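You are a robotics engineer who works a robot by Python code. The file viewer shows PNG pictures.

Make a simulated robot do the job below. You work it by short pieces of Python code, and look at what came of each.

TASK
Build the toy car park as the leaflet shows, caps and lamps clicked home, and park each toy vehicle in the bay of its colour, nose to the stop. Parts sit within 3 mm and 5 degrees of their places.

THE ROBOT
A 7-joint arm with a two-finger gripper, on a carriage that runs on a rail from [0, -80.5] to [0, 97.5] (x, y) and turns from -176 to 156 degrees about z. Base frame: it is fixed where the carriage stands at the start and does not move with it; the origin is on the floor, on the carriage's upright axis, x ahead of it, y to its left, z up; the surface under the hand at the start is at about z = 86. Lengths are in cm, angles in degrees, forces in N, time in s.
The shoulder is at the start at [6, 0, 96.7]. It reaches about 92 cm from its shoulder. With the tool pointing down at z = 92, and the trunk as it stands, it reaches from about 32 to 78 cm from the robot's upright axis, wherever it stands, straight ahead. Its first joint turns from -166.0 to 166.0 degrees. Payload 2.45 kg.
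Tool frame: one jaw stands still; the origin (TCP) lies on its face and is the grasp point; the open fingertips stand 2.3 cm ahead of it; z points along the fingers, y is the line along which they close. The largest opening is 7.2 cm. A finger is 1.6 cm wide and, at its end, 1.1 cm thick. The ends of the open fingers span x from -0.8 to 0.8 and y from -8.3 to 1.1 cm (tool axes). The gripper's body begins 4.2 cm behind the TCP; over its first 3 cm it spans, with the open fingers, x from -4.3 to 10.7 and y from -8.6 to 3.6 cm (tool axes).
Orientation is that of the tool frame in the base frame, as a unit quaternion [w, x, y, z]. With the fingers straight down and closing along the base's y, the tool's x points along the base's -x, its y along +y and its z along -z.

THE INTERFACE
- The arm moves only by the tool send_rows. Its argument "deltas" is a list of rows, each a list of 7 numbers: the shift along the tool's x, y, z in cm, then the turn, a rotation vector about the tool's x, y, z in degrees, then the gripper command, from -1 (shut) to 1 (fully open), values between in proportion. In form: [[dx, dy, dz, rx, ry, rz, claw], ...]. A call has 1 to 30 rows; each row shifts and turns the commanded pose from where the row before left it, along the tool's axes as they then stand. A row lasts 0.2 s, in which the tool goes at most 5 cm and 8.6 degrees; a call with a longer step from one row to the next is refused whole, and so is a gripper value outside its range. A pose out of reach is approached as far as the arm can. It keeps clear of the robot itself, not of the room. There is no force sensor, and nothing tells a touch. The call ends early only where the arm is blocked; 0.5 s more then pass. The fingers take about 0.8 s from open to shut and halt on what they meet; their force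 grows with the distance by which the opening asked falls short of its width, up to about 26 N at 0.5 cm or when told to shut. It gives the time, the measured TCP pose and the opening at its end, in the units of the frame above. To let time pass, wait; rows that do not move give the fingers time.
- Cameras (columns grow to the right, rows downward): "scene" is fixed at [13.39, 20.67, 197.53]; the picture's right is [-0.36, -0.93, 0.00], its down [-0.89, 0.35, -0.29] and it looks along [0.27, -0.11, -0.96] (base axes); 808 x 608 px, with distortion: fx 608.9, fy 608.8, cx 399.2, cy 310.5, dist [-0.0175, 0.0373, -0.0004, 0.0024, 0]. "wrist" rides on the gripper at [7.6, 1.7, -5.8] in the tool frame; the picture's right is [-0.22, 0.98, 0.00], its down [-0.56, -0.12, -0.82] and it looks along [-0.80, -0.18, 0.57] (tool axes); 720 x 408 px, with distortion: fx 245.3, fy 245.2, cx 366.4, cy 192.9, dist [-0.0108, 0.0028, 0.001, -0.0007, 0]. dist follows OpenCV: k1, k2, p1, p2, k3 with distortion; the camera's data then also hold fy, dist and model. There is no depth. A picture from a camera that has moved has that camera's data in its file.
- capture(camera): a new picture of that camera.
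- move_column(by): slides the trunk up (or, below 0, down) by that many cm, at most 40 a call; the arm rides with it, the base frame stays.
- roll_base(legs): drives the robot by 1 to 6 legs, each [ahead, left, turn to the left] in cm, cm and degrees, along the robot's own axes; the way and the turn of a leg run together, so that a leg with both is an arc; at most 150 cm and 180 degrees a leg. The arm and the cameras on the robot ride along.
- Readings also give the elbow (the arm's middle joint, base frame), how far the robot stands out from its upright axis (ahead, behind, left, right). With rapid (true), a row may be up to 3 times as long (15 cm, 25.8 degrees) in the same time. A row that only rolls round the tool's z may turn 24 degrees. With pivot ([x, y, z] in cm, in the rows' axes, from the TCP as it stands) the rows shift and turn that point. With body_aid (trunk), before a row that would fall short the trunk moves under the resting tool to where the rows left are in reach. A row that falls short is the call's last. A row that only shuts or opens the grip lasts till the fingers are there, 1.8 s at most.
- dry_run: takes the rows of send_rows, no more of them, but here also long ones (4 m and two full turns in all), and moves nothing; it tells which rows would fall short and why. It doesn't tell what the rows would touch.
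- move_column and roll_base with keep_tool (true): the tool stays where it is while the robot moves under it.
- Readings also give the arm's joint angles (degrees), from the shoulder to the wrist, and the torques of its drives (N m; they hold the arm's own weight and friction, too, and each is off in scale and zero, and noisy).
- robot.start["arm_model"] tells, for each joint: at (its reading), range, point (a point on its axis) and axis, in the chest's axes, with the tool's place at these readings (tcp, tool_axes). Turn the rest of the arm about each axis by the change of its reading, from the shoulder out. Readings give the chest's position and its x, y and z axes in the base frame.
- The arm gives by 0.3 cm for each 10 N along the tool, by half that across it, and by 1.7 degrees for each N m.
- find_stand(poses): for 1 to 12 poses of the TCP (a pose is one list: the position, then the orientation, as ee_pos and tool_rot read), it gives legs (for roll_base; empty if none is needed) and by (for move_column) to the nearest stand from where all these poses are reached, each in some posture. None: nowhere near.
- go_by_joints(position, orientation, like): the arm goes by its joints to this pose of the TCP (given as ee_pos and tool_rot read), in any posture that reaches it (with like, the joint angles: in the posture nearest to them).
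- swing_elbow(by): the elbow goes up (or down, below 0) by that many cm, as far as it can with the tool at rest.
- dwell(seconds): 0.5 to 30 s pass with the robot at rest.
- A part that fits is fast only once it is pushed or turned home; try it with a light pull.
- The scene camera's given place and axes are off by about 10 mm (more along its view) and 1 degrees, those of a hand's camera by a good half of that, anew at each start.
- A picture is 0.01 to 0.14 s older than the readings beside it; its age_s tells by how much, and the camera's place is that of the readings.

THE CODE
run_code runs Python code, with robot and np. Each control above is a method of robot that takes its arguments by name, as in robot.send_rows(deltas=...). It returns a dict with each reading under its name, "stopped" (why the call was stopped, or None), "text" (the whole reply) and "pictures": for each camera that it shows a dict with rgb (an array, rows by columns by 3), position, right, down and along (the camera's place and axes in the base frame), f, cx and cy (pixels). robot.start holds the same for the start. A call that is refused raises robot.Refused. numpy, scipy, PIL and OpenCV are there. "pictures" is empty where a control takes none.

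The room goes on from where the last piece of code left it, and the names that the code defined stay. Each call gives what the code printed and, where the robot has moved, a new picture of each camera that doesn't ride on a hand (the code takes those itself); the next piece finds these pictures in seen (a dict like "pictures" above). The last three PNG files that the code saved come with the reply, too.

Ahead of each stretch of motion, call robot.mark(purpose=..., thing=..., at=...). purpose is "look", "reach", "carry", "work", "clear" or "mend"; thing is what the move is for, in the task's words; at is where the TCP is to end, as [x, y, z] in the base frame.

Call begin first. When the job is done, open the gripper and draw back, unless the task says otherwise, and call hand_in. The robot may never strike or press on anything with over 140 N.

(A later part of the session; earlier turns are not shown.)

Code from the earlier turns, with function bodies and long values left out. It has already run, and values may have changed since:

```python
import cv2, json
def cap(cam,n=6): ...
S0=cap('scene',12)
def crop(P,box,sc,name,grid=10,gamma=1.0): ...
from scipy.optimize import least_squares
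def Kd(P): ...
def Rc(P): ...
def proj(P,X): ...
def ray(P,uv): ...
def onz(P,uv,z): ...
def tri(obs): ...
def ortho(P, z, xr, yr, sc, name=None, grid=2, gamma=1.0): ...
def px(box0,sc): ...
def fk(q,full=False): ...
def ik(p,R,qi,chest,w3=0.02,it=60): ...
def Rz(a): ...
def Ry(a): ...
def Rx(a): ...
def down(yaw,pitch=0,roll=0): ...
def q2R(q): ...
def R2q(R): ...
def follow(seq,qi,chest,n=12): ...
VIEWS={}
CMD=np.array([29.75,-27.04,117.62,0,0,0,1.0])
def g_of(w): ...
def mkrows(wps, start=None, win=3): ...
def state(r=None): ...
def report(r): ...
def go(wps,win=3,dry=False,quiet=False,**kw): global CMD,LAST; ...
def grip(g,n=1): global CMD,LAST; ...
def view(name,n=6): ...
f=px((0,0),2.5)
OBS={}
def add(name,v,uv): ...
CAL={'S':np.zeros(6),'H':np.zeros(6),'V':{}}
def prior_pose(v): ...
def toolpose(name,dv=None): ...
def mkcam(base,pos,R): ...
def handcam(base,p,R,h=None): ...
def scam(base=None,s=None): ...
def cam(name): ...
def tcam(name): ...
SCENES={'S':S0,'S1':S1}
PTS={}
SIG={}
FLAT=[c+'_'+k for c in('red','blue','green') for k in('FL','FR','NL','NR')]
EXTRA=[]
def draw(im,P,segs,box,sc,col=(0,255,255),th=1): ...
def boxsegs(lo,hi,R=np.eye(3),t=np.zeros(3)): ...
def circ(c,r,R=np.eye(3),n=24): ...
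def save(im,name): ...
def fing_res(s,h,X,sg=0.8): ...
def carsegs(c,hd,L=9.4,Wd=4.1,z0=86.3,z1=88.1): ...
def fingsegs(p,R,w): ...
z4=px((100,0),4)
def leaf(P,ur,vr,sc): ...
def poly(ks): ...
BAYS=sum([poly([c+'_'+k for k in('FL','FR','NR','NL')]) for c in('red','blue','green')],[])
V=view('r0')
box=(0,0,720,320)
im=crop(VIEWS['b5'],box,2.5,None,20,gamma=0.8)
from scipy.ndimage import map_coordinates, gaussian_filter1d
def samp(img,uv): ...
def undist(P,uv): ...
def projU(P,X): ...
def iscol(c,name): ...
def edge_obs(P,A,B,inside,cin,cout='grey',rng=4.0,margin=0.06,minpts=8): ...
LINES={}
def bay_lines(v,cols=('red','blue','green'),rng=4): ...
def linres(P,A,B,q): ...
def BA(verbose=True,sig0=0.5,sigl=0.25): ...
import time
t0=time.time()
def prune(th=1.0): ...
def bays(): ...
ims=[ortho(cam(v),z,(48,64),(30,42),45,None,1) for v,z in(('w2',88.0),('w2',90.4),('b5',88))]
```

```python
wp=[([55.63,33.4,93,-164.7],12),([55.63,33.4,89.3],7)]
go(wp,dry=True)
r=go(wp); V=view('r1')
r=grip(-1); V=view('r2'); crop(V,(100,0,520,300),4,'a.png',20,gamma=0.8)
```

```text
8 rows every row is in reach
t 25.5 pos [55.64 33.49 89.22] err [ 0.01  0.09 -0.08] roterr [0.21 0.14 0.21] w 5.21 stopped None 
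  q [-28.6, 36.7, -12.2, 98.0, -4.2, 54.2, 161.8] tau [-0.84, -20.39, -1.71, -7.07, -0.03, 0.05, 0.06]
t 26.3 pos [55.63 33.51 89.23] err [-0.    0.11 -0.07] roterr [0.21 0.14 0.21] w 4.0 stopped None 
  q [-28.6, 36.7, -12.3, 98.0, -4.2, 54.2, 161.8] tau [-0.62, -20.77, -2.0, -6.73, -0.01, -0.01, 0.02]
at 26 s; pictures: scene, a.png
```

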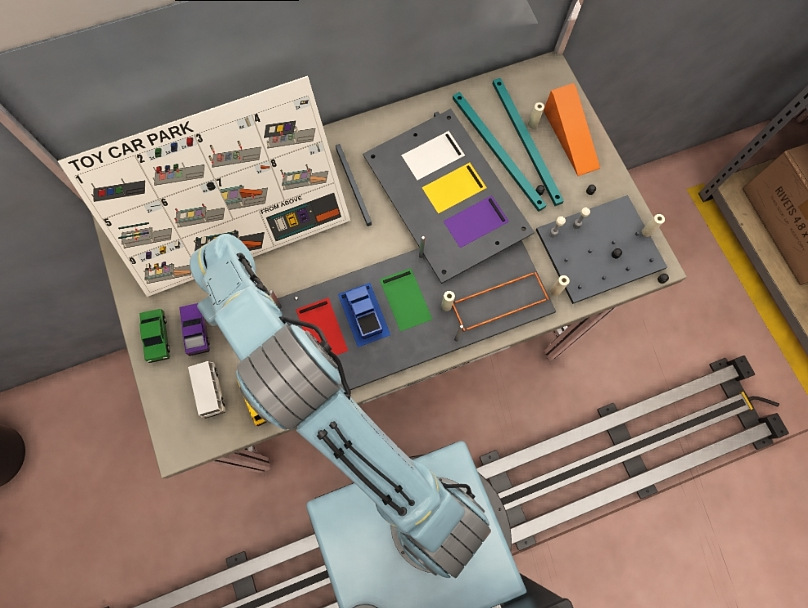

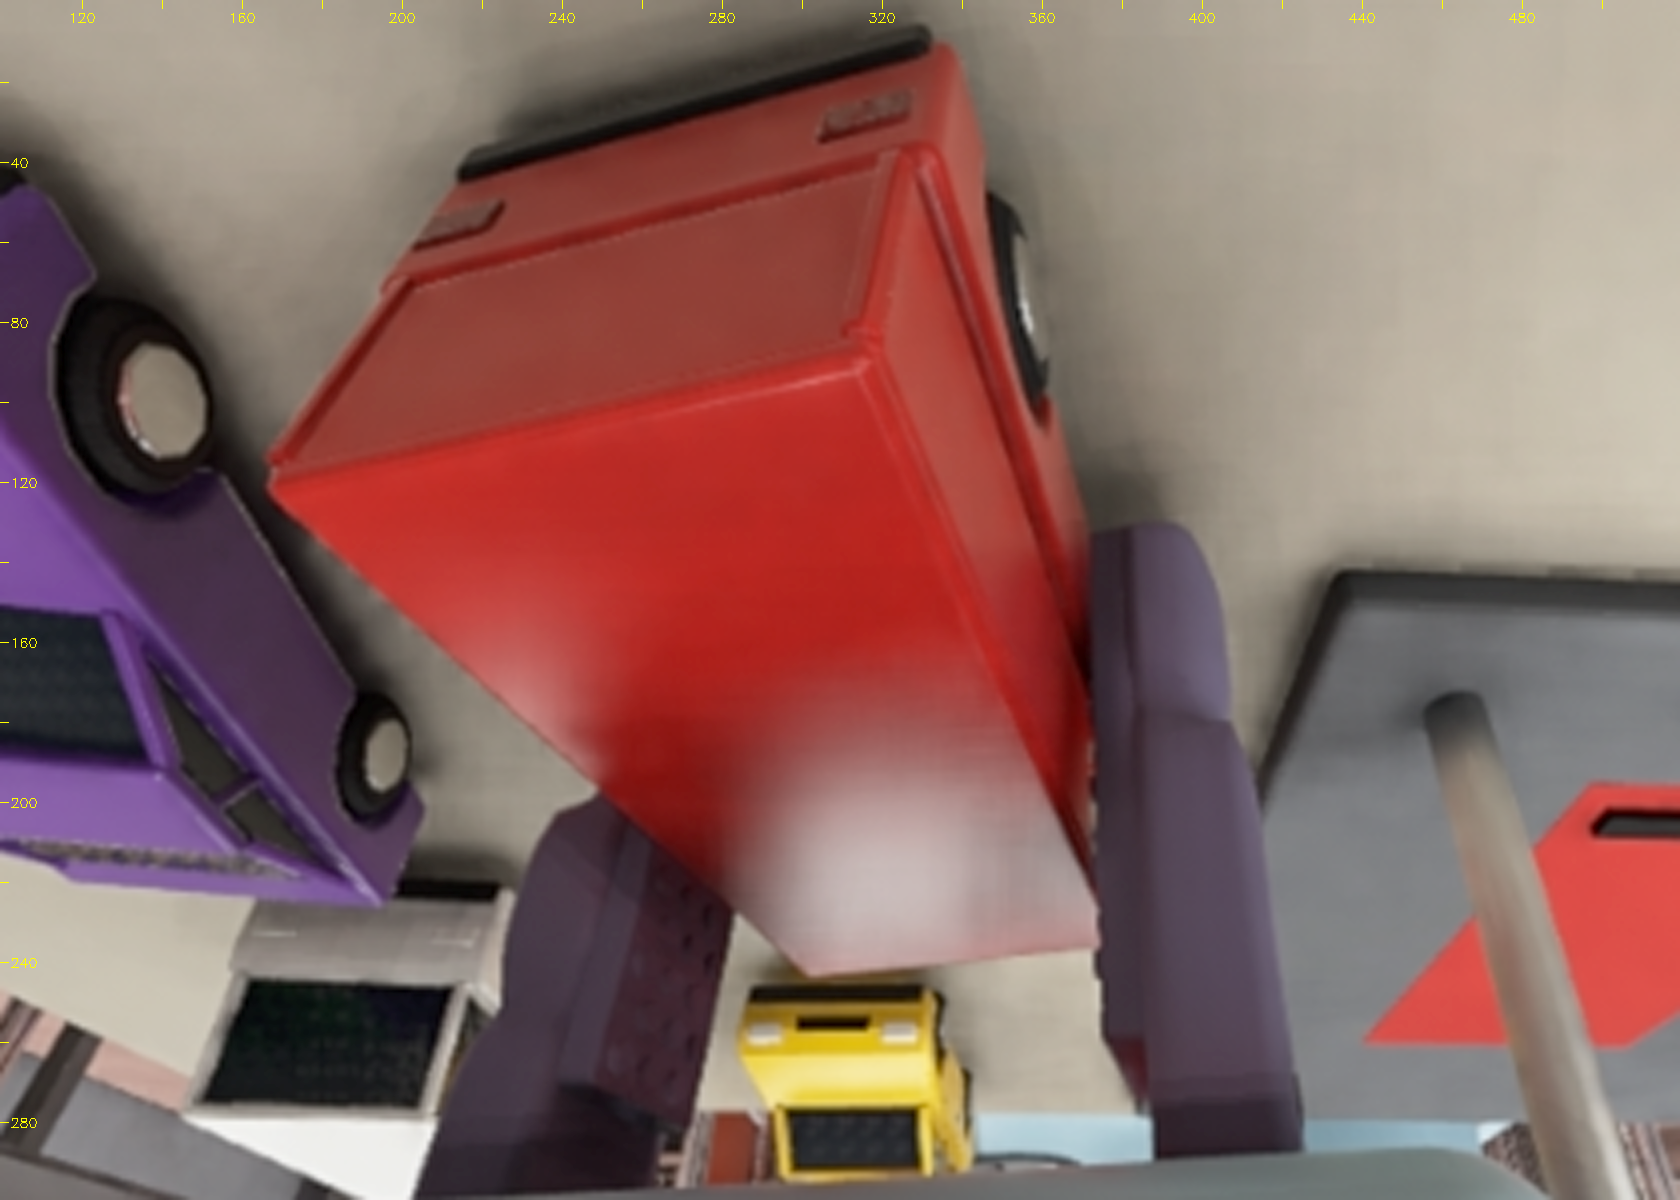

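```python
T=tcam('b2')
print('blue',onz(T,np.array([z4(530,280),z4(963,176)]),88.97-86.5))
print('red',onz(T,np.array([z4(463,152),z4(926,26)]),89.25-86.5), onz(T,np.array([z4(268,487),z4(868,362),z4(810,977)]),89.25-90.4))
```

```text
blue [[ 4.32 -3.94  2.47]
 [ 4.32 -0.22  2.47]]
red [[ 5.2  -3.98  2.75]
 [ 5.22 -0.23  2.75]] [[ 5.11 -3.71 -1.15]
 [ 5.1  -0.24 -1.15]
 [-1.78 -3.65 -1.15]]
at 26 s; pictures: none, as the robot has not moved
```

```python
robot.mark(purpose='carry',thing='red toy vehicle',at=[46.97,24.62,89.95])
r=go([([55.63,33.4,94],14),([55.0,33.0,100.3,-145],14,42),([47.2,25,100,-15],20,42),([46.97,24.62,96.5,0],12,42),([46.97,24.62,92,0],10)])
V=view('r3'); print(bay_lines('r3',('red','green'))); box=(0,0,720,320); im=crop(V,box,2.5,None,20,gamma=0.8)
draw(im,cam('r3'),bays(),box,2.5); save(im,'a.png')
for k,(q,n) in LINES.items():
    if k[0]=='r3': print(k,linres(cam('r3'),PTS[k[1]],PTS[k[2]],q),n)
```

```text
t 32.0 pos [46.91 24.67 92.  ] err [-0.06  0.05  0.  ] roterr [ 0.    0.   -0.23] w 4.0 stopped None 
  q [-1.0, 22.5, 14.9, 119.2, -20.6, 45.7, 9.8] tau [-1.0, -15.35, 0.36, -6.16, -0.16, -0.12, 0.07]
5
('r3', 'red_FR', 'red_NR') [-1.66 -1.82] 15
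('r3', 'red_NL', 'red_FL') [1.53 1.02] 53
('r3', 'green_FL', 'green_FR') [-0.83 -1.  ] 19
('r3', 'green_FR', 'green_NR') [-1.32 -1.48] 94
('r3', 'green_NL', 'green_FL') [1.45 1.36] 10
at 32 s; pictures: scene, a.png
```

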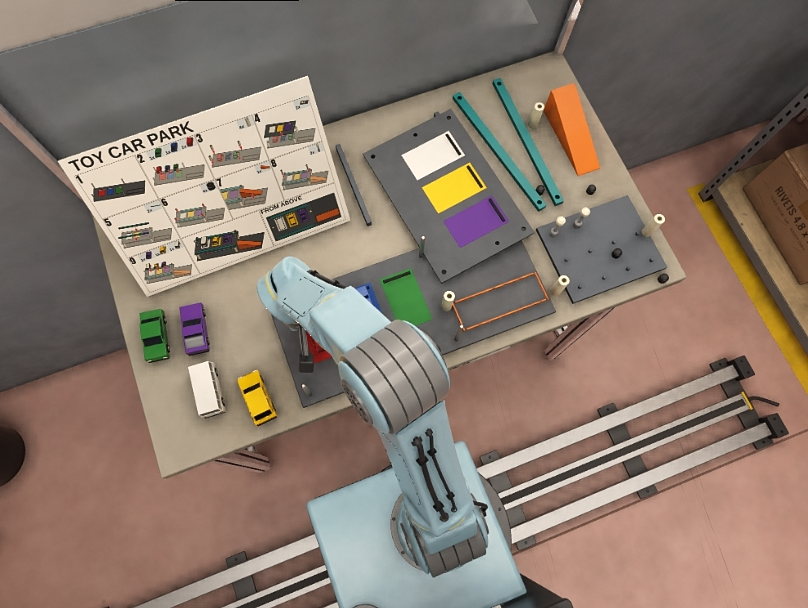

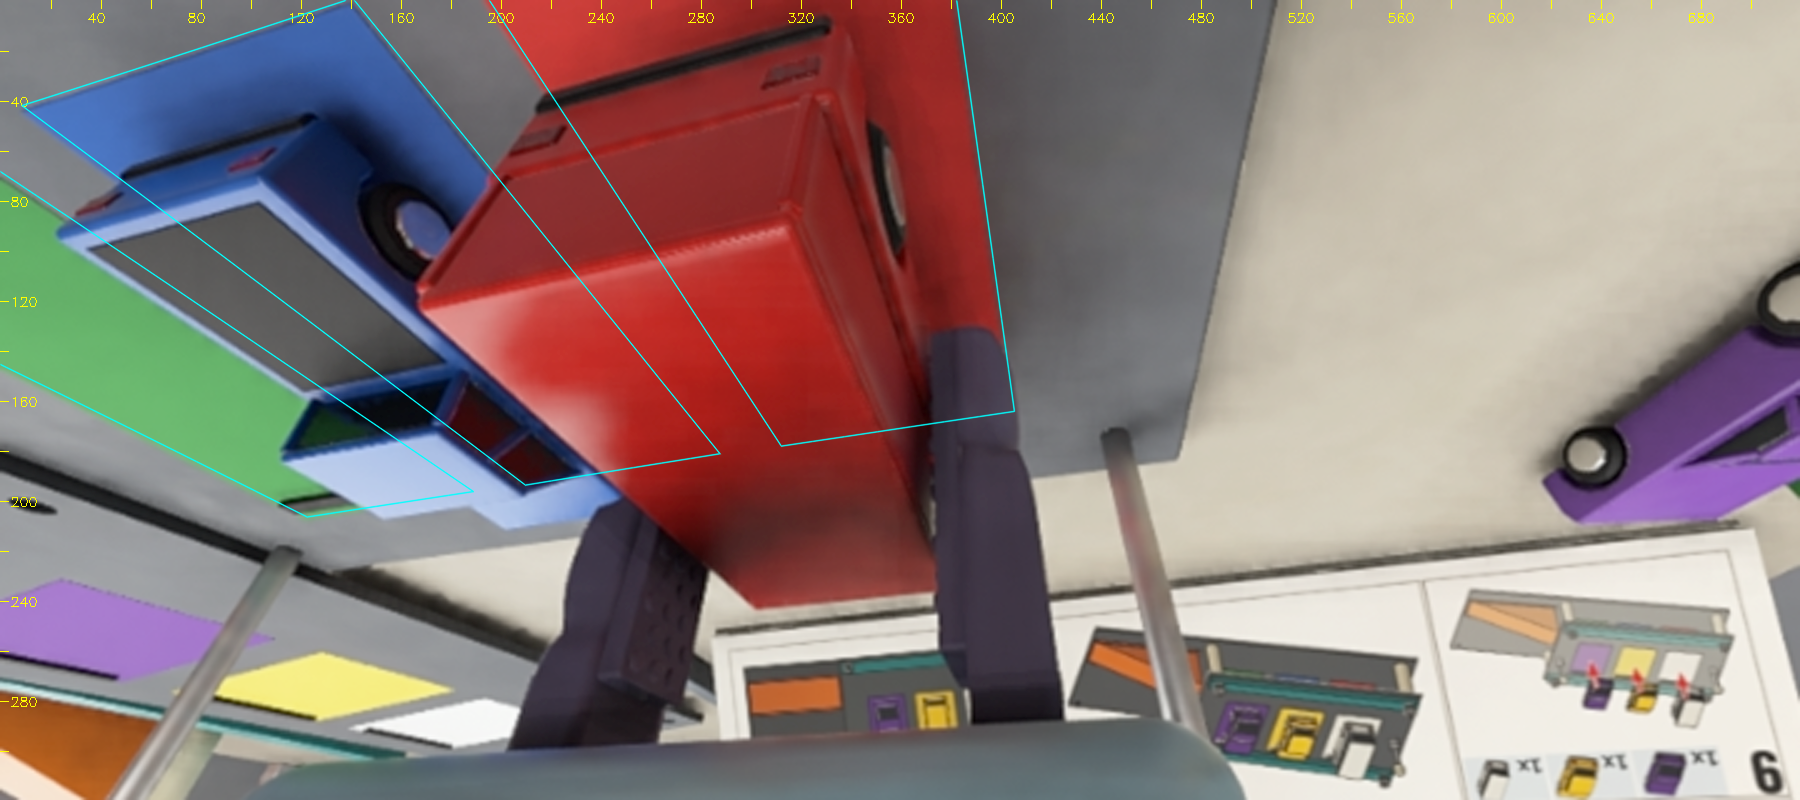

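```python
r=go([([47.0,24.6,89.98],5)])
robot.mark(purpose='clear',thing='red toy vehicle',at=[47,24.8,94])
def release(w,up,dy=0.15,v=12):
    c=CMD.copy(); R=down(*c[3:6]); p1=c[:3]+R@np.array([0,dy,0]); 
    return [([*c[:6],g_of(w)],5,40,0.2),([*p1],5,40,0.5),([p1[0],p1[1],p1[2]+up],v)]
wp=release(5.0,4.5)+[([47.5,26,99,25,0,0,g_of(5.2)],14,42),([55.42,49.84,98.5,173.1],20,42)]
rows,out=go(wp,dry=True)
r=go(wp[:3],win=2)
V=view('r5')
robot.mark(purpose='reach',thing='green toy vehicle',at=[55.42,49.84,89.2])
r=go(wp[3:])
V=view('g0'); box=(0,0,720,320); im=crop(V,box,2.5,None,20,gamma=0.8)
draw(im,cam('g0'),bays()+carsegs((56.3,52.05),173.1,9.2,4.2,86.5,88.2),box,2.5); save(im,'a.png')
im=crop(VIEWS['r5'],box,2.5,None,20,gamma=0.8); draw(im,cam('r5'),bays()+carsegs((46.37,22.52),0,9.2,4.2,87.2,88.95)+carsegs((46.37,14.02),0,9.2,4.2,87.2,88.95),box,2.5); save(im,'b.png')
```

```text
t 33.2 pos [46.98 24.73 90.14] err [-0.02  0.13  0.16] roterr [ 0.    0.   -0.23] w 4.0 stopped None 
  q [-1.8, 24.5, 14.1, 120.3, -20.6, 42.1, 11.9] tau [-1.14, -15.68, 0.51, -5.13, -0.17, -0.07, 0.04]
28 rows every row is in reach
t 35.4 pos [46.95 24.79 94.52] err [-0.05  0.04  0.04] roterr [-0.11  0.   -0.23] w 4.94 stopped None 
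  q [-0.9, 20.1, 15.2, 117.4, -20.7, 50.4, 7.6] tau [-0.49, -14.57, 0.44, -6.83, -0.18, 0.07, -0.06]
t 40.3 pos [55.47 49.95 98.47] err [ 0.05  0.11 -0.03] roterr [-0.24 -0.1   0.02] w 5.12 stopped None 
  q [-12.0, 46.7, 45.2, 72.2, -58.3, 87.9, -142.2] tau [-0.63, -22.59, 4.78, -6.82, -0.03, -0.19, 0.03]
at 40 s; pictures: scene, a.png, b.png
```

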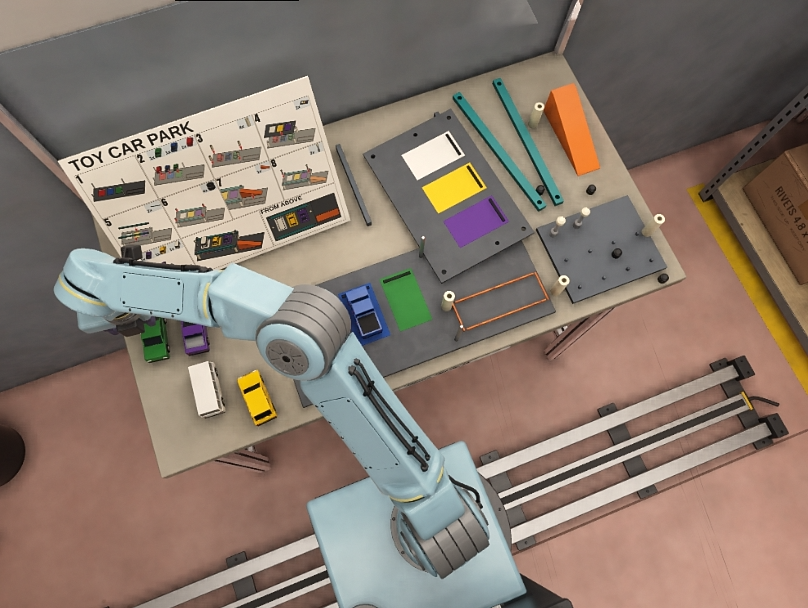

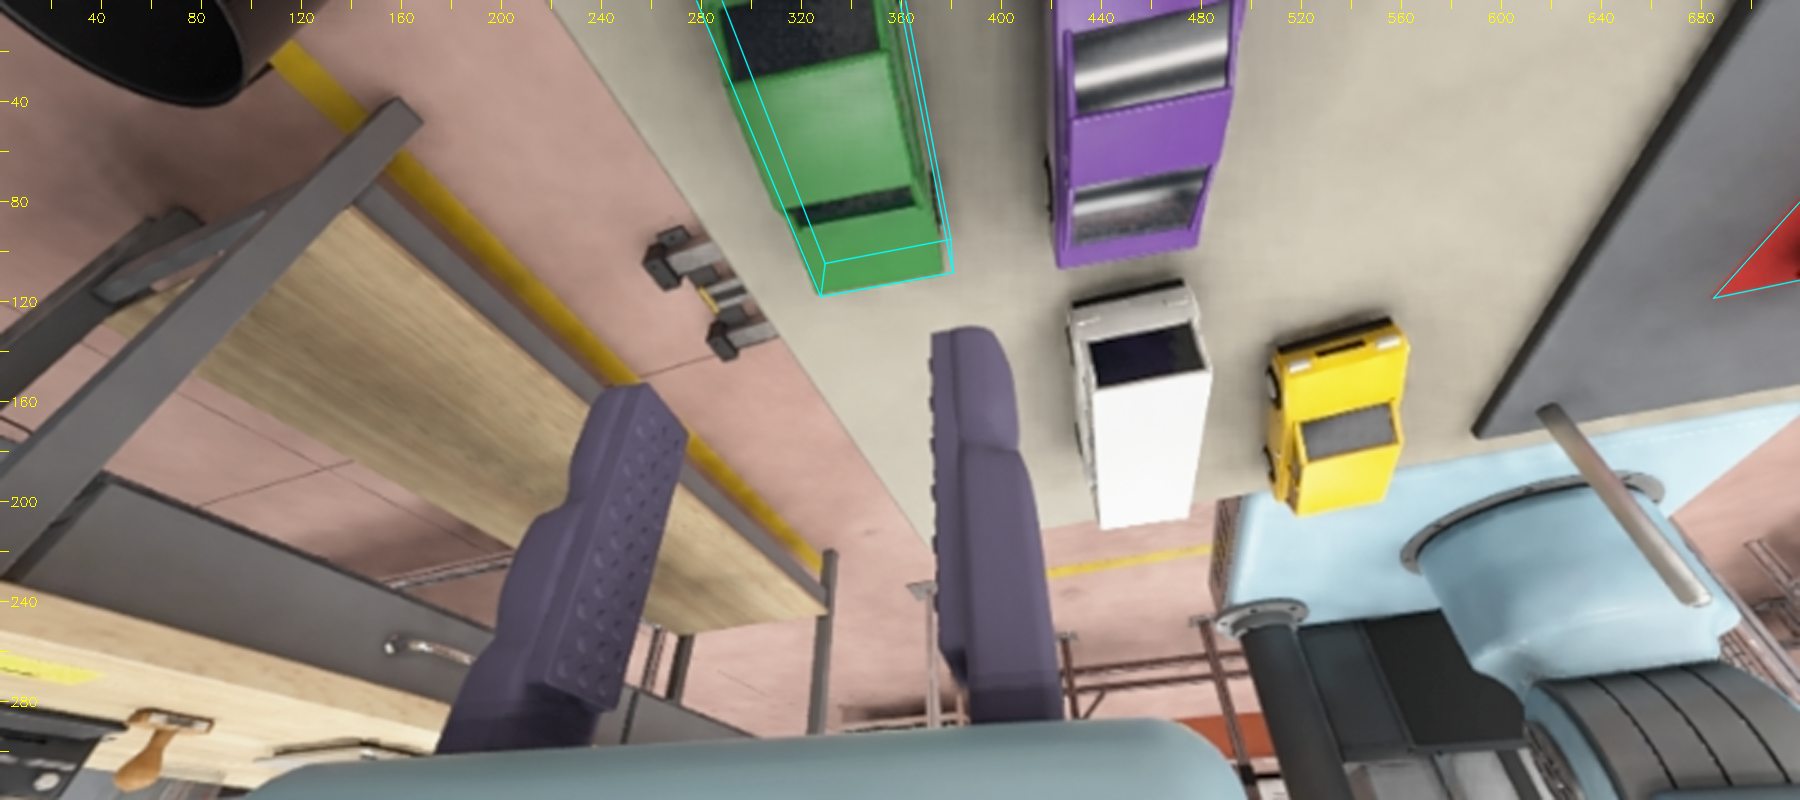

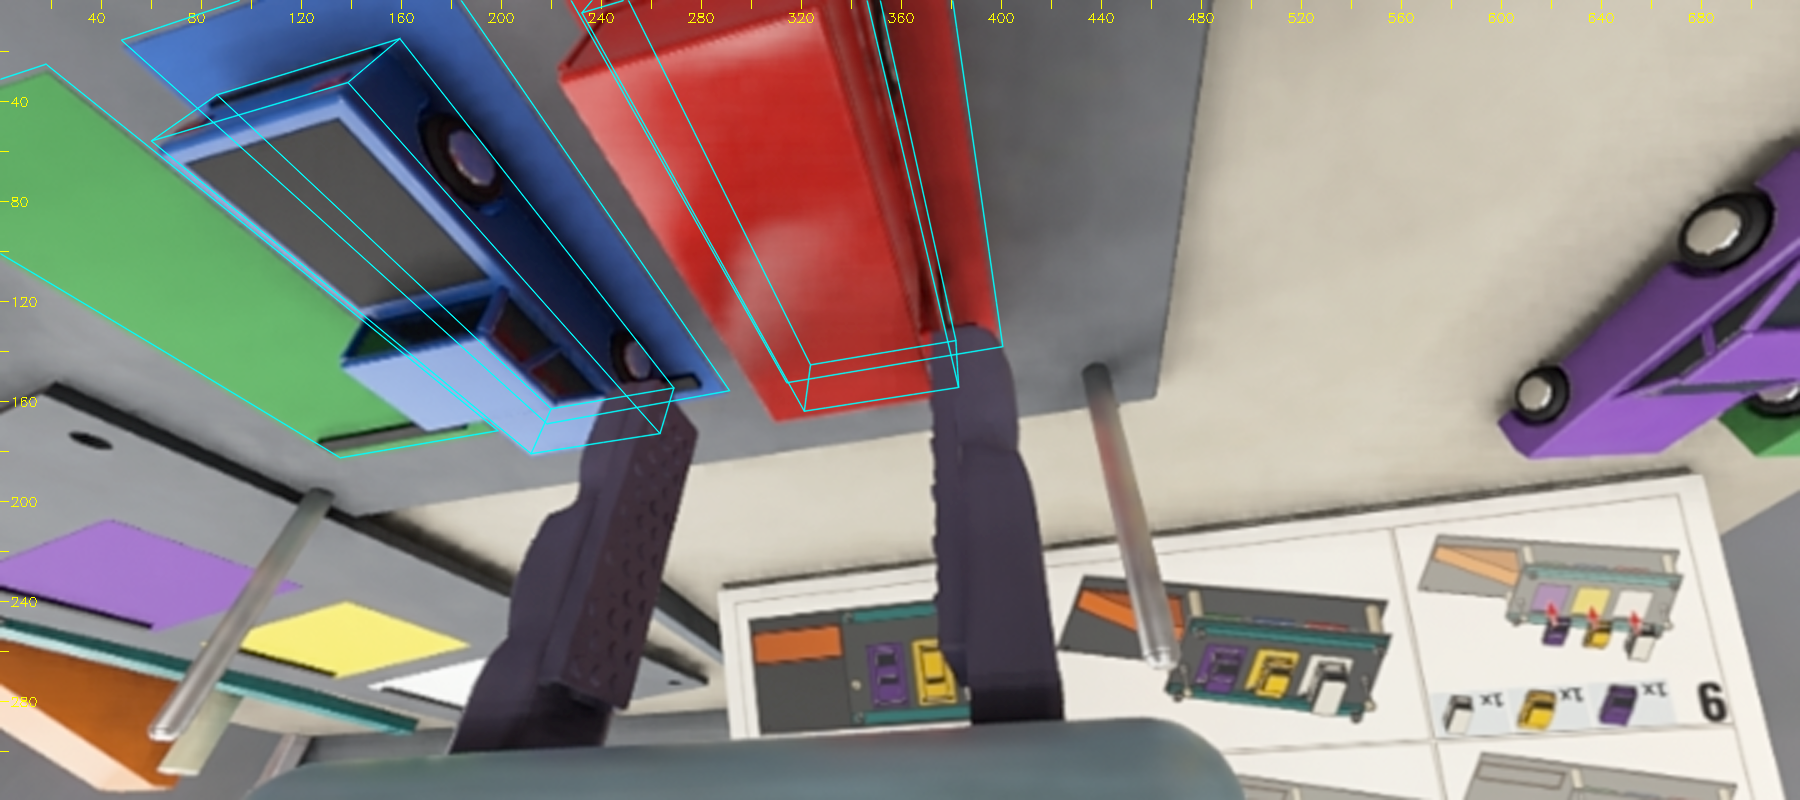

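```python
r=go([([55.42,49.85,93],12),([55.42,49.85,89.0],7)]); V=view('g1')
r=grip(-1); V=view('g2'); crop(V,(100,0,520,300),4,'a.png',20,gamma=0.8)
```

```text
t 42.3 pos [55.41 49.81 89.  ] err [-0.01 -0.04  0.  ] roterr [-0.11  0.01 -0.1 ] w 5.12 stopped None 
  q [-11.6, 52.4, 43.4, 79.5, -58.5, 74.2, -132.7] tau [-0.45, -23.87, 5.74, -6.21, 0.01, -0.21, -0.01]
t 43.2 pos [55.41 49.83 89.01] err [-0.01 -0.02  0.01] roterr [-0.11  0.01 -0.1 ] w 4.0 stopped None 
  q [-11.6, 52.4, 43.4, 79.5, -58.5, 74.2, -132.7] tau [-0.42, -23.58, 5.42, -6.55, -0.06, -0.17, 0.01]
at 43 s; pictures: scene, a.png
```

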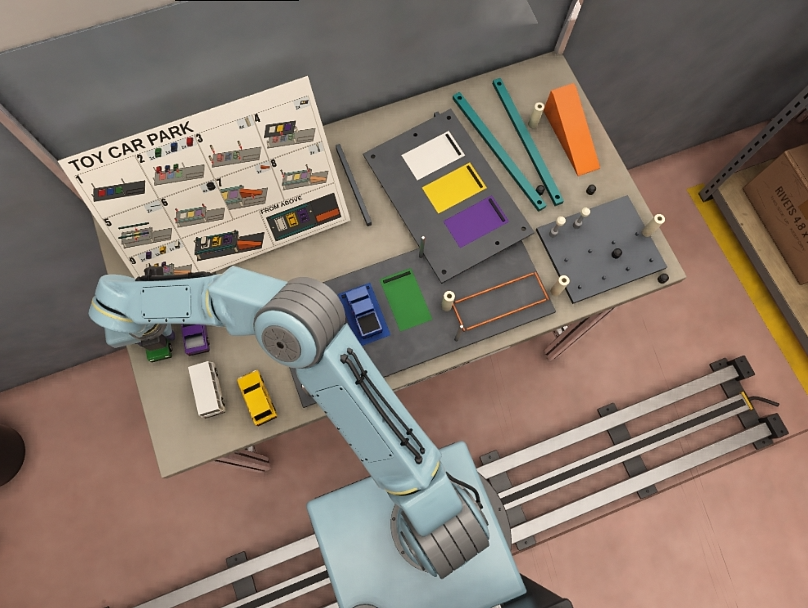

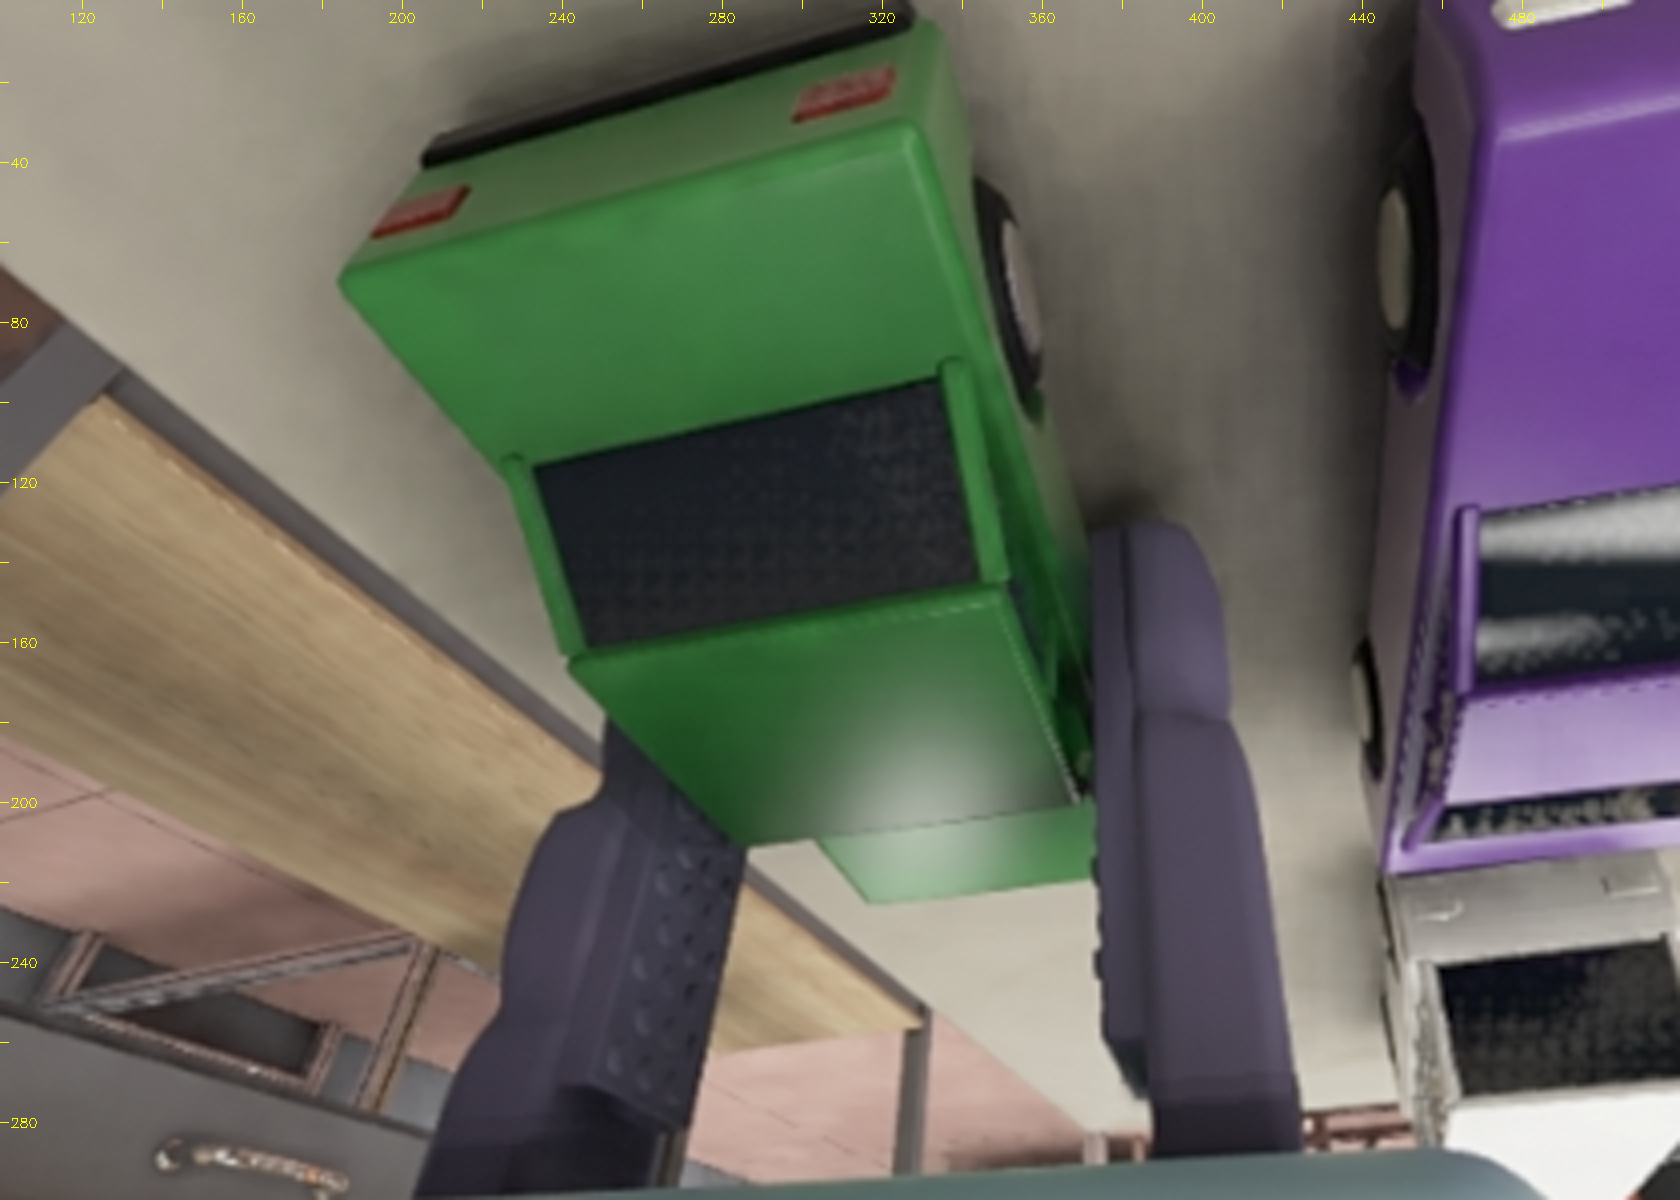

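```python
T=tcam('b2'); b=onz(T,np.array([z4(430,135)]),89.0-86.5); print(b, onz(T,np.array([z4(340,283),z4(912,122),z4(868,904)]),89.0-88.15))
off=b[0,0]-4.63; print(off)
robot.mark(purpose='carry',thing='green toy vehicle',at=[46.39+off,7.62,89.85])
r=go([([55.42,49.85,93.5],14),([54.5,48,100,155],14,42),([46.39+off,9,100,10],20,42),([46.39+off,7.62,97,0],12,42),([46.39+off,7.62,92,0],10)])
V=view('g3'); print(bay_lines('g3',('red','green','blue'))); box=(0,0,720,320); im=crop(V,box,2.5,None,20,gamma=0.8)
draw(im,cam('g3'),bays(),box,2.5); save(im,'a.png')
for k,(q,n) in LINES.items():
    if k[0]=='g3': print(k,linres(cam('g3'),PTS[k[1]],PTS[k[2]],q),n)
```

```text
[[ 5.43 -3.97  2.5 ]] [[ 5.24 -4.12  0.85]
 [ 5.34 -0.12  0.85]
 [-3.9  -4.04  0.85]]
0.7977578470076301
t 49.2 pos [46.99  7.56 91.97] err [-0.2  -0.06 -0.03] roterr [0.   0.23 0.23] w 4.0 stopped None 
  q [21.0, 22.2, 13.3, 119.6, -19.8, 45.7, -14.5] tau [-0.79, -15.61, 0.1, -6.2, -0.14, -0.12, 0.01]
6
('g3', 'red_FL', 'red_FR') [0.58 0.64] 44
('g3', 'red_FR', 'red_NR') [-0.94 -1.22] 52
('g3', 'green_FR', 'green_NR') [-2.27 -2.29] 12
('g3', 'green_NL', 'green_FL') [2.61 1.48] 94
('g3', 'blue_FL', 'blue_FR') [0.42 0.65] 20
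('g3', 'blue_FR', 'blue_NR') [-0.93 -1.96] 119
at 49 s; pictures: scene, a.png
```

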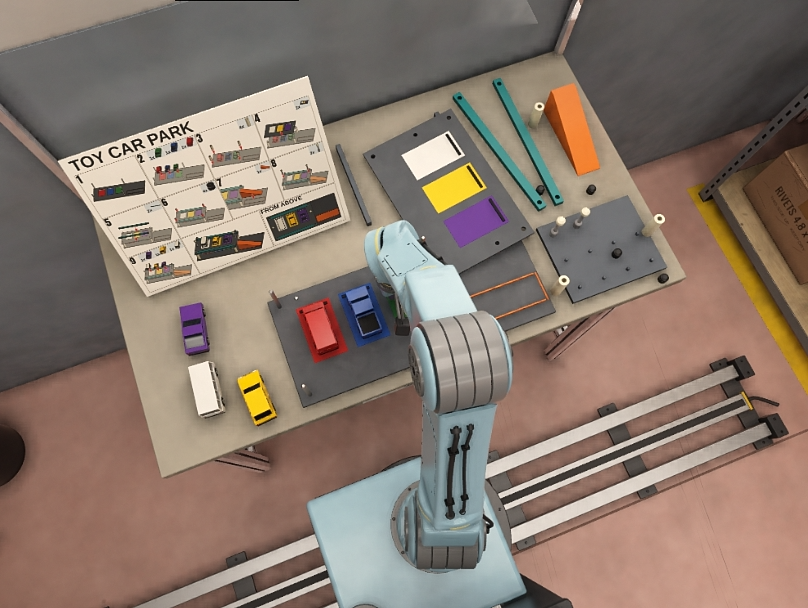

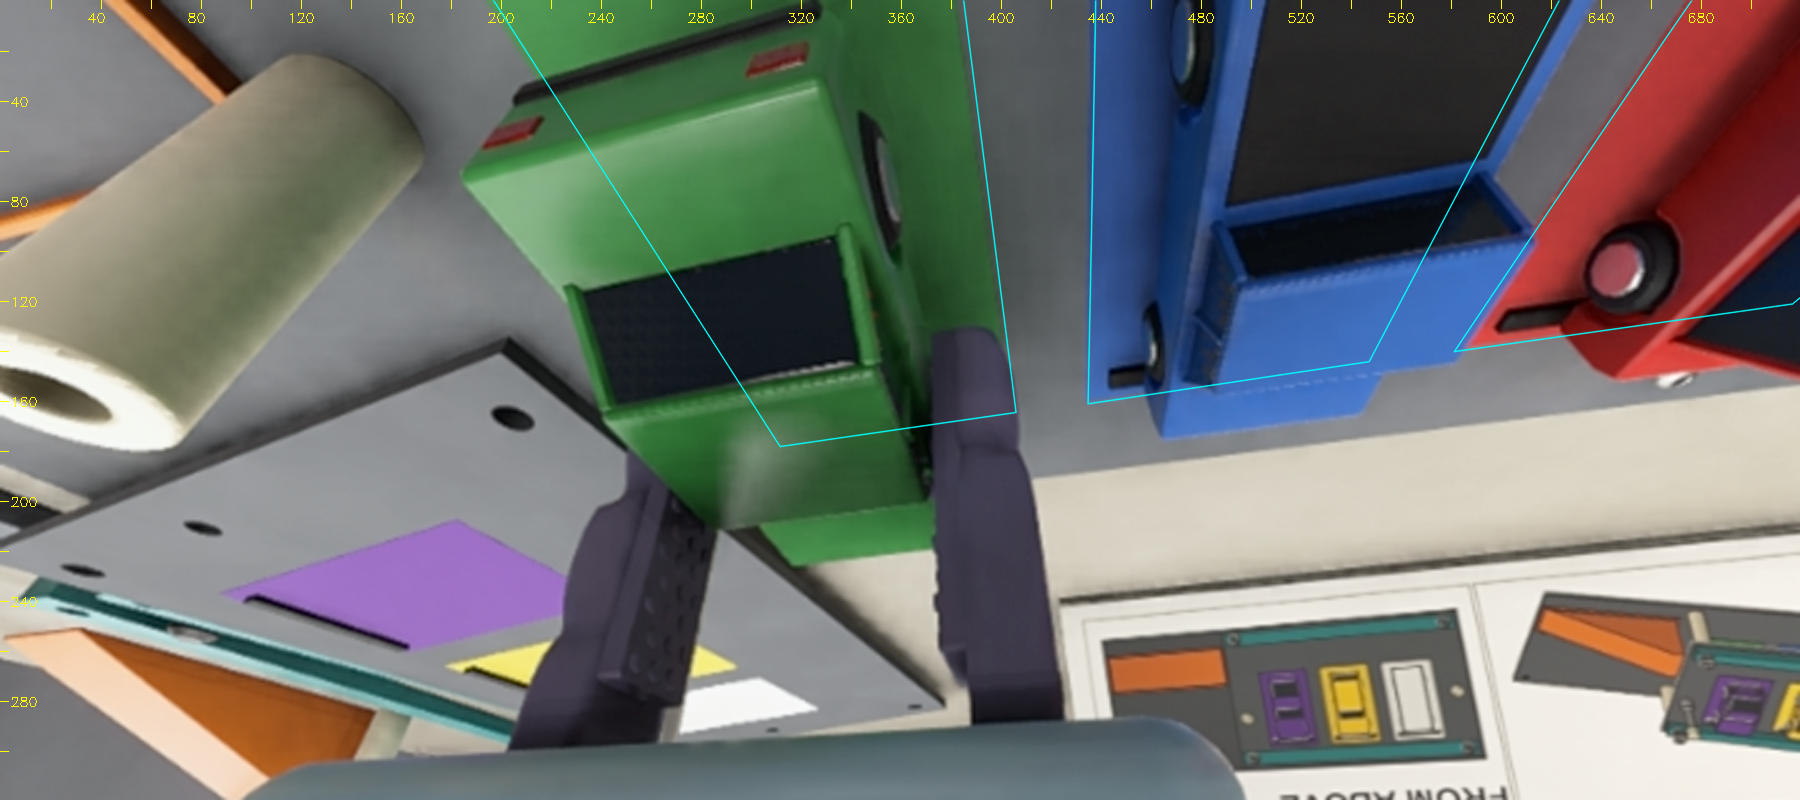

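```python
print(PTS['sl1'],PTS['sl2'],PTS['rodtop_NR'],PTS['rodtop_FR'])
r=go([([47.17,7.6,89.87],5)])
robot.mark(purpose='clear',thing='green toy vehicle',at=[47.17,7.75,94])
r=go(release(5.0,4.6),win=2); V=view('g5')
s=PTS['sl1']
robot.mark(purpose='reach',thing='sleeve',at=[s[0],s[1]+1.35,92])
r=go([([46,6.5,98.5,0,0,0,g_of(4.2)],14),([s[0],s[1]+1.35,98.5,0,0,0,g_of(3.4)],14)])
V=view('s0'); box=(0,0,720,320); crop(V,box,2.5,'a.png',20,gamma=0.8)
S2=cap('scene',8); SCENES['S2']=S2
```

```text
[42.29 -1.24 92.85] [ 37.83 -22.41  92.05] [35.59 -0.53 95.57] [53.59 -0.5  95.47]
t 50.7 pos [47.19  7.59 89.81] err [ 0.02 -0.01 -0.06] roterr [0.   0.11 0.23] w 4.0 stopped None 
  q [20.4, 24.5, 12.6, 120.7, -19.7, 41.6, -12.4] tau [-0.57, -16.37, 0.38, -5.15, -0.07, -0.08, 0.04]
t 52.7 pos [47.02  7.76 94.46] err [-0.15  0.01 -0.01] roterr [-0.11  0.11  0.23] w 4.89 stopped None 
  q [21.2, 19.5, 13.6, 118.1, -19.9, 50.3, -16.8] tau [-0.55, -13.93, 0.43, -6.58, -0.21, -0.07, 0.0]
t 54.7 pos [42.11  0.14 98.42] err [-0.18  0.03 -0.08] roterr [0.   0.   0.11] w 3.36 stopped None 
  q [31.9, 12.7, 10.8, 119.5, -18.0, 56.1, -34.3] tau [-1.02, -12.62, -0.3, -7.19, -0.28, -0.08, 0.06]
at 55 s; pictures: scene, a.png
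```

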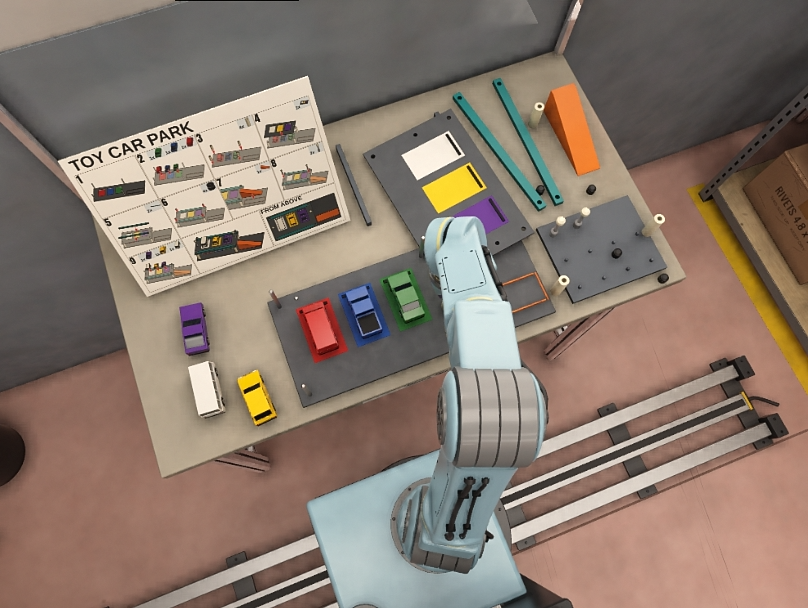

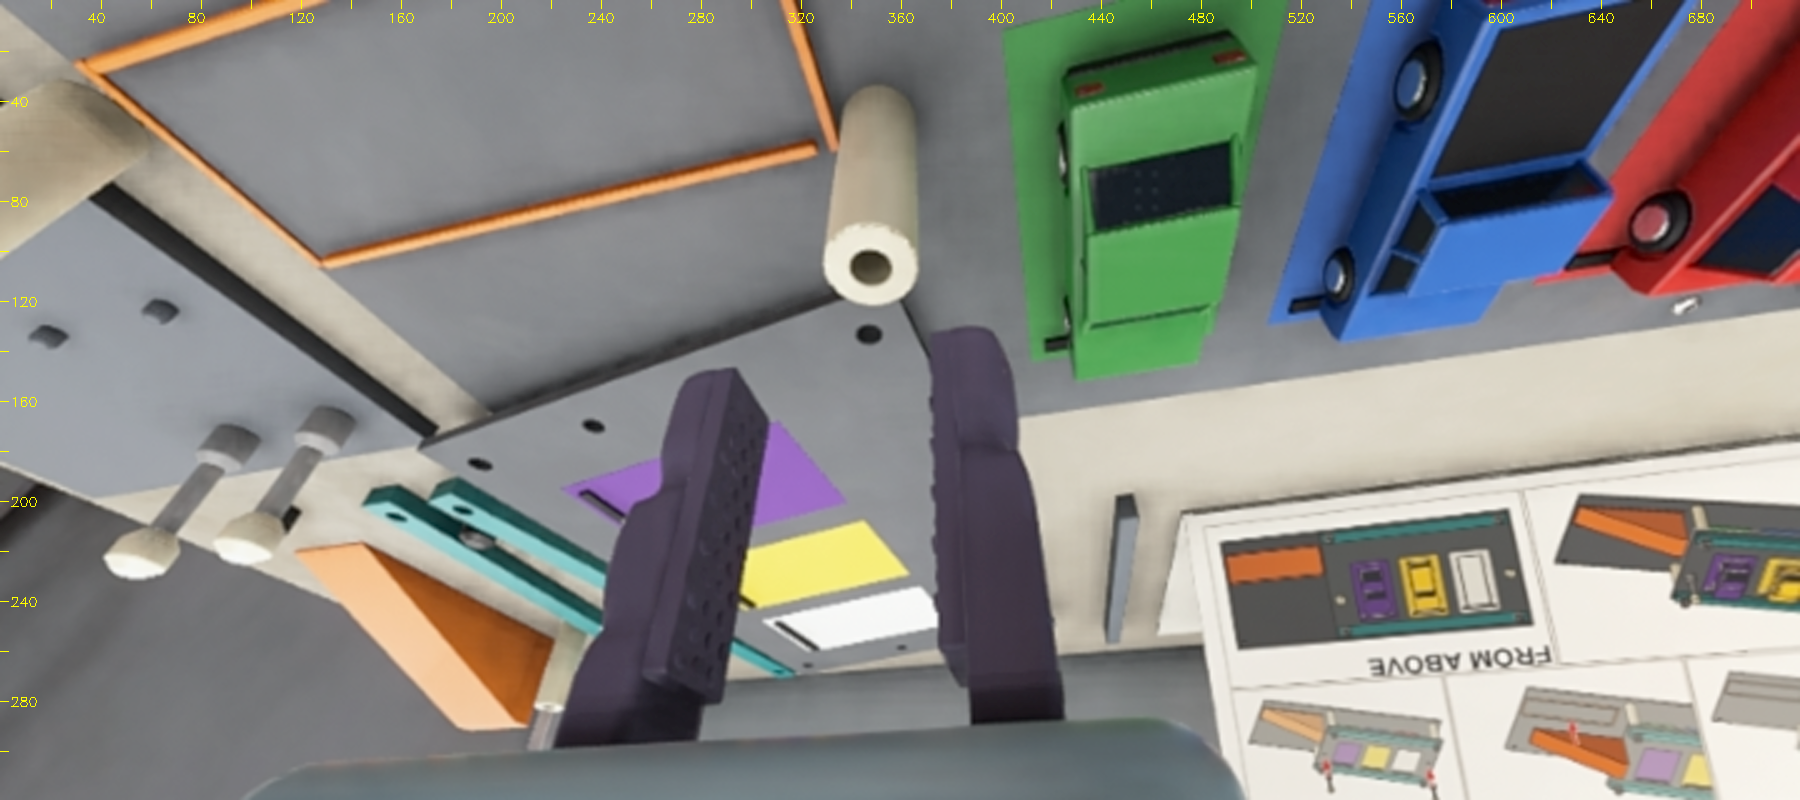

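```python
def circ_edges(P,c,r,pol,rng=3,n=48,R=np.eye(3),angs=None,thr=3,chan=None):
    # pol +1: inside brighter
    img=P['f32'].mean(2) if chan is None else chan; H,Wd=img.shape
    a=np.linspace(0,2*np.pi,n,endpoint=False) if angs is None else np.radians(angs)
    d=np.c_[np.cos(a),np.sin(a),0*a]@R.T; tg=np.c_[-np.sin(a),np.cos(a),0*a]@R.T
    uv=proj(P,c+r*d); t=proj(P,c+r*d+0.01*tg)-uv; t/=np.linalg.norm(t,axis=1)[:,None]; nr=np.c_[t[:,1],-t[:,0]]
    nr*=np.sign(np.sum((proj(P,c+1.05*r*d)-uv)*nr,1))[:,None]
    ds=np.arange(-rng-1,rng+1.01,0.25); out=[]
    for u,m in zip(uv,nr):
        if not(3<u[0]<Wd-4 and 3<u[1]<H-4): continue
        q=u+ds[:,None]*m; pr=map_coordinates(img,[q[:,1],q[:,0]],order=1,mode='nearest'); g=-pol*gaussian_filter1d(pr,2.0,order=1)*4
        i=4+np.argmax(g[4:-4])
        if g[i]<thr or i in(4,len(ds)-5): continue
        den=g[i-1]-2*g[i]+g[i+1]; o=0.5*(g[i-1]-g[i+1])/den if den<0 else 0
        out.append(u+(ds[i]+0.25*o)*m)
    return np.array(out).reshape(-1,2)
def circ_res(P,c,r,q,R=np.eye(3)):
    if len(q)==0: return np.zeros(0)
    rr=ray(P,q); nn=R[:,2]; X=P['position']+rr*((c-P['position'])@nn/(rr@nn))[:,None]; d=X-c; d/=np.linalg.norm(d,axis=1)[:,None]
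    u=proj(P,c+r*d); t=proj(P,c+r*d+0.01*np.cross(nn,d))-u; t/=np.linalg.norm(t,axis=1)[:,None]
    return (q-u)[:,0]*t[:,1]-(q-u)[:,1]*t[:,0]
def fit_circle(Ps,c,r,pol,fixz=False,fixr=False,rng=3,R=np.eye(3),it=3,**kw):
    c=np.array(c,float); c0=c.copy(); r0=r
    for k in range(it):
        Q=[circ_edges(P,c,r,pol,rng if k==0 else min(rng,2),R=R,**kw) for P in Ps]
        fn=lambda x:np.concatenate([circ_res(P,x[:3],x[3],q,R) for P,q in zip(Ps,Q)]+[[(x[:3]-c0)@R[:,2]*(1000 if fixz else 0.5),(x[3]-r0)*(1000 if fixr else 0.5)]])
        s=least_squares(fn,np.r_[c,r],loss='soft_l1',f_scale=0.3); c,r=s.x[:3],s.x[3]
    return c,r,[(len(q),round(float(np.median(np.abs(circ_res(P,c,r,q,R)))),2) if len(q) else None) for P,q in zip(Ps,Q)]
def visible(P,X,m=8):
    u=proj(P,X); return m<u[0]<P['rgb'].shape[1]-m and m<u[1]<P['rgb'].shape[0]-m
def montage(items,half=14,sc=7,name='a.png',cols=8,gamma=0.8):
    # items: (label,P,X,segs)
    ims=[]
    for lab,P,X,segs in items:
        u=proj(P,X); x0,y0=int(round(u[0]))-half,int(round(u[1]))-half
        if abs(x0)>3000: x0=y0=-200
        M=np.float32([[sc,0,-(x0-0.5)*sc-0.5],[0,sc,-(y0-0.5)*sc-0.5]])
        im=cv2.warpAffine(P['rgb'],M,(2*half*sc,2*half*sc),flags=cv2.INTER_CUBIC); im=(255*(im/255.)**gamma).astype(np.uint8)
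        draw(im,P,segs,(x0,y0),sc,(255,0,255)); cv2.putText(im,lab,(3,14),0,0.5,(255,255,0),1); ims.append(im)
    while len(ims)%cols and len(ims)>cols: ims.append(np.zeros_like(ims[0]))
    save(np.vstack([np.hstack(ims[i:i+cols]) for i in range(0,len(ims),cols)]),name)
for v in('r5','g5','s0','r3','g3','b4'): print(v,bay_lines(v),end=' ')
DH={'dh_NL':['S','w0','w1','w2','w3','b3','b5','r5','g3','g5','s0'],'dh_NM':['S','w0','w1','b3','b5','g3','g5','s0'],'dh_NR':['S','w0','w1','w2','g3','g5','s0']}
items=[]
for k,vs in DH.items():
    for v in vs:
        P=cam(v)
        if not visible(P,PTS[k]): continue
        c,r,info=fit_circle([P],PTS[k],0.45,-1,fixz=True,rng=3); print(k,v,c,round(r,2),info); items.append((k+v,P,c,circ(c,r)))
        if info[0][0]>30 and info[0][1]<0.3: add(k,v,proj(P,c)); SIG[(k,v)]=0.25
montage(items)
```

```text
r5 8 g5 7 s0 8 r3 8 g3 6 b4 7 dh_NL S [48.71 -3.31 87.39] 0.46 [(48, 0.09)]
dh_NL w0 [48.77 -3.29 87.39] 0.42 [(48, 0.06)]
dh_NL w1 [48.75 -3.3  87.39] 0.42 [(48, 0.06)]
dh_NL w2 [48.77 -3.33 87.39] 0.42 [(48, 0.08)]
dh_NL w3 [48.7  -3.42 87.39] 0.57 [(48, 0.12)]
dh_NL b3 [48.76 -3.38 87.39] 0.47 [(48, 0.14)]
dh_NL b5 [48.73 -3.34 87.39] 0.46 [(48, 0.1)]
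dh_NL r5 [48.84 -3.52 87.39] 0.47 [(48, 0.11)]
dh_NL g3 [48.75 -3.43 87.39] 0.47 [(48, 0.1)]
dh_NL g5 [48.8  -3.4  87.39] 0.46 [(48, 0.13)]
dh_NL s0 [48.69 -3.28 87.39] 0.45 [(48, 0.07)]
dh_NM S [ 50.38 -15.14  88.1 ] 0.41 [(48, 0.08)]
dh_NM w0 [ 50.39 -15.18  88.1 ] 0.37 [(48, 0.06)]
dh_NM w1 [ 50.38 -15.17  88.1 ] 0.36 [(48, 0.04)]
dh_NM b3 [ 50.39 -15.17  88.1 ] 0.44 [(48, 0.08)]
dh_NM b5 [ 50.34 -15.13  88.1 ] 0.42 [(48, 0.09)]
dh_NM g3 [ 50.41 -15.27  88.1 ] 0.42 [(48, 0.15)]
dh_NM g5 [ 50.45 -15.22  88.1 ] 0.42 [(48, 0.1)]
dh_NM s0 [ 50.33 -15.11  88.1 ] 0.4 [(48, 0.08)]
dh_NR S [ 51.22 -21.1   88.42] 0.48 [(48, 0.07)]
dh_NR w0 [ 51.23 -21.13  88.42] 0.43 [(48, 0.05)]
dh_NR w1 [ 51.24 -21.11  88.42] 0.4 [(48, 0.07)]
dh_NR w2 [ 51.29 -21.17  88.42] 0.44 [(48, 0.04)]
dh_NR g3 [ 51.28 -21.26  88.42] 0.48 [(48, 0.13)]
dh_NR g5 [ 51.32 -21.2   88.42] 0.47 [(48, 0.07)]
dh_NR s0 [ 51.2  -21.06  88.42] 0.44 [(48, 0.08)]
at 55 s; pictures: a.png
```

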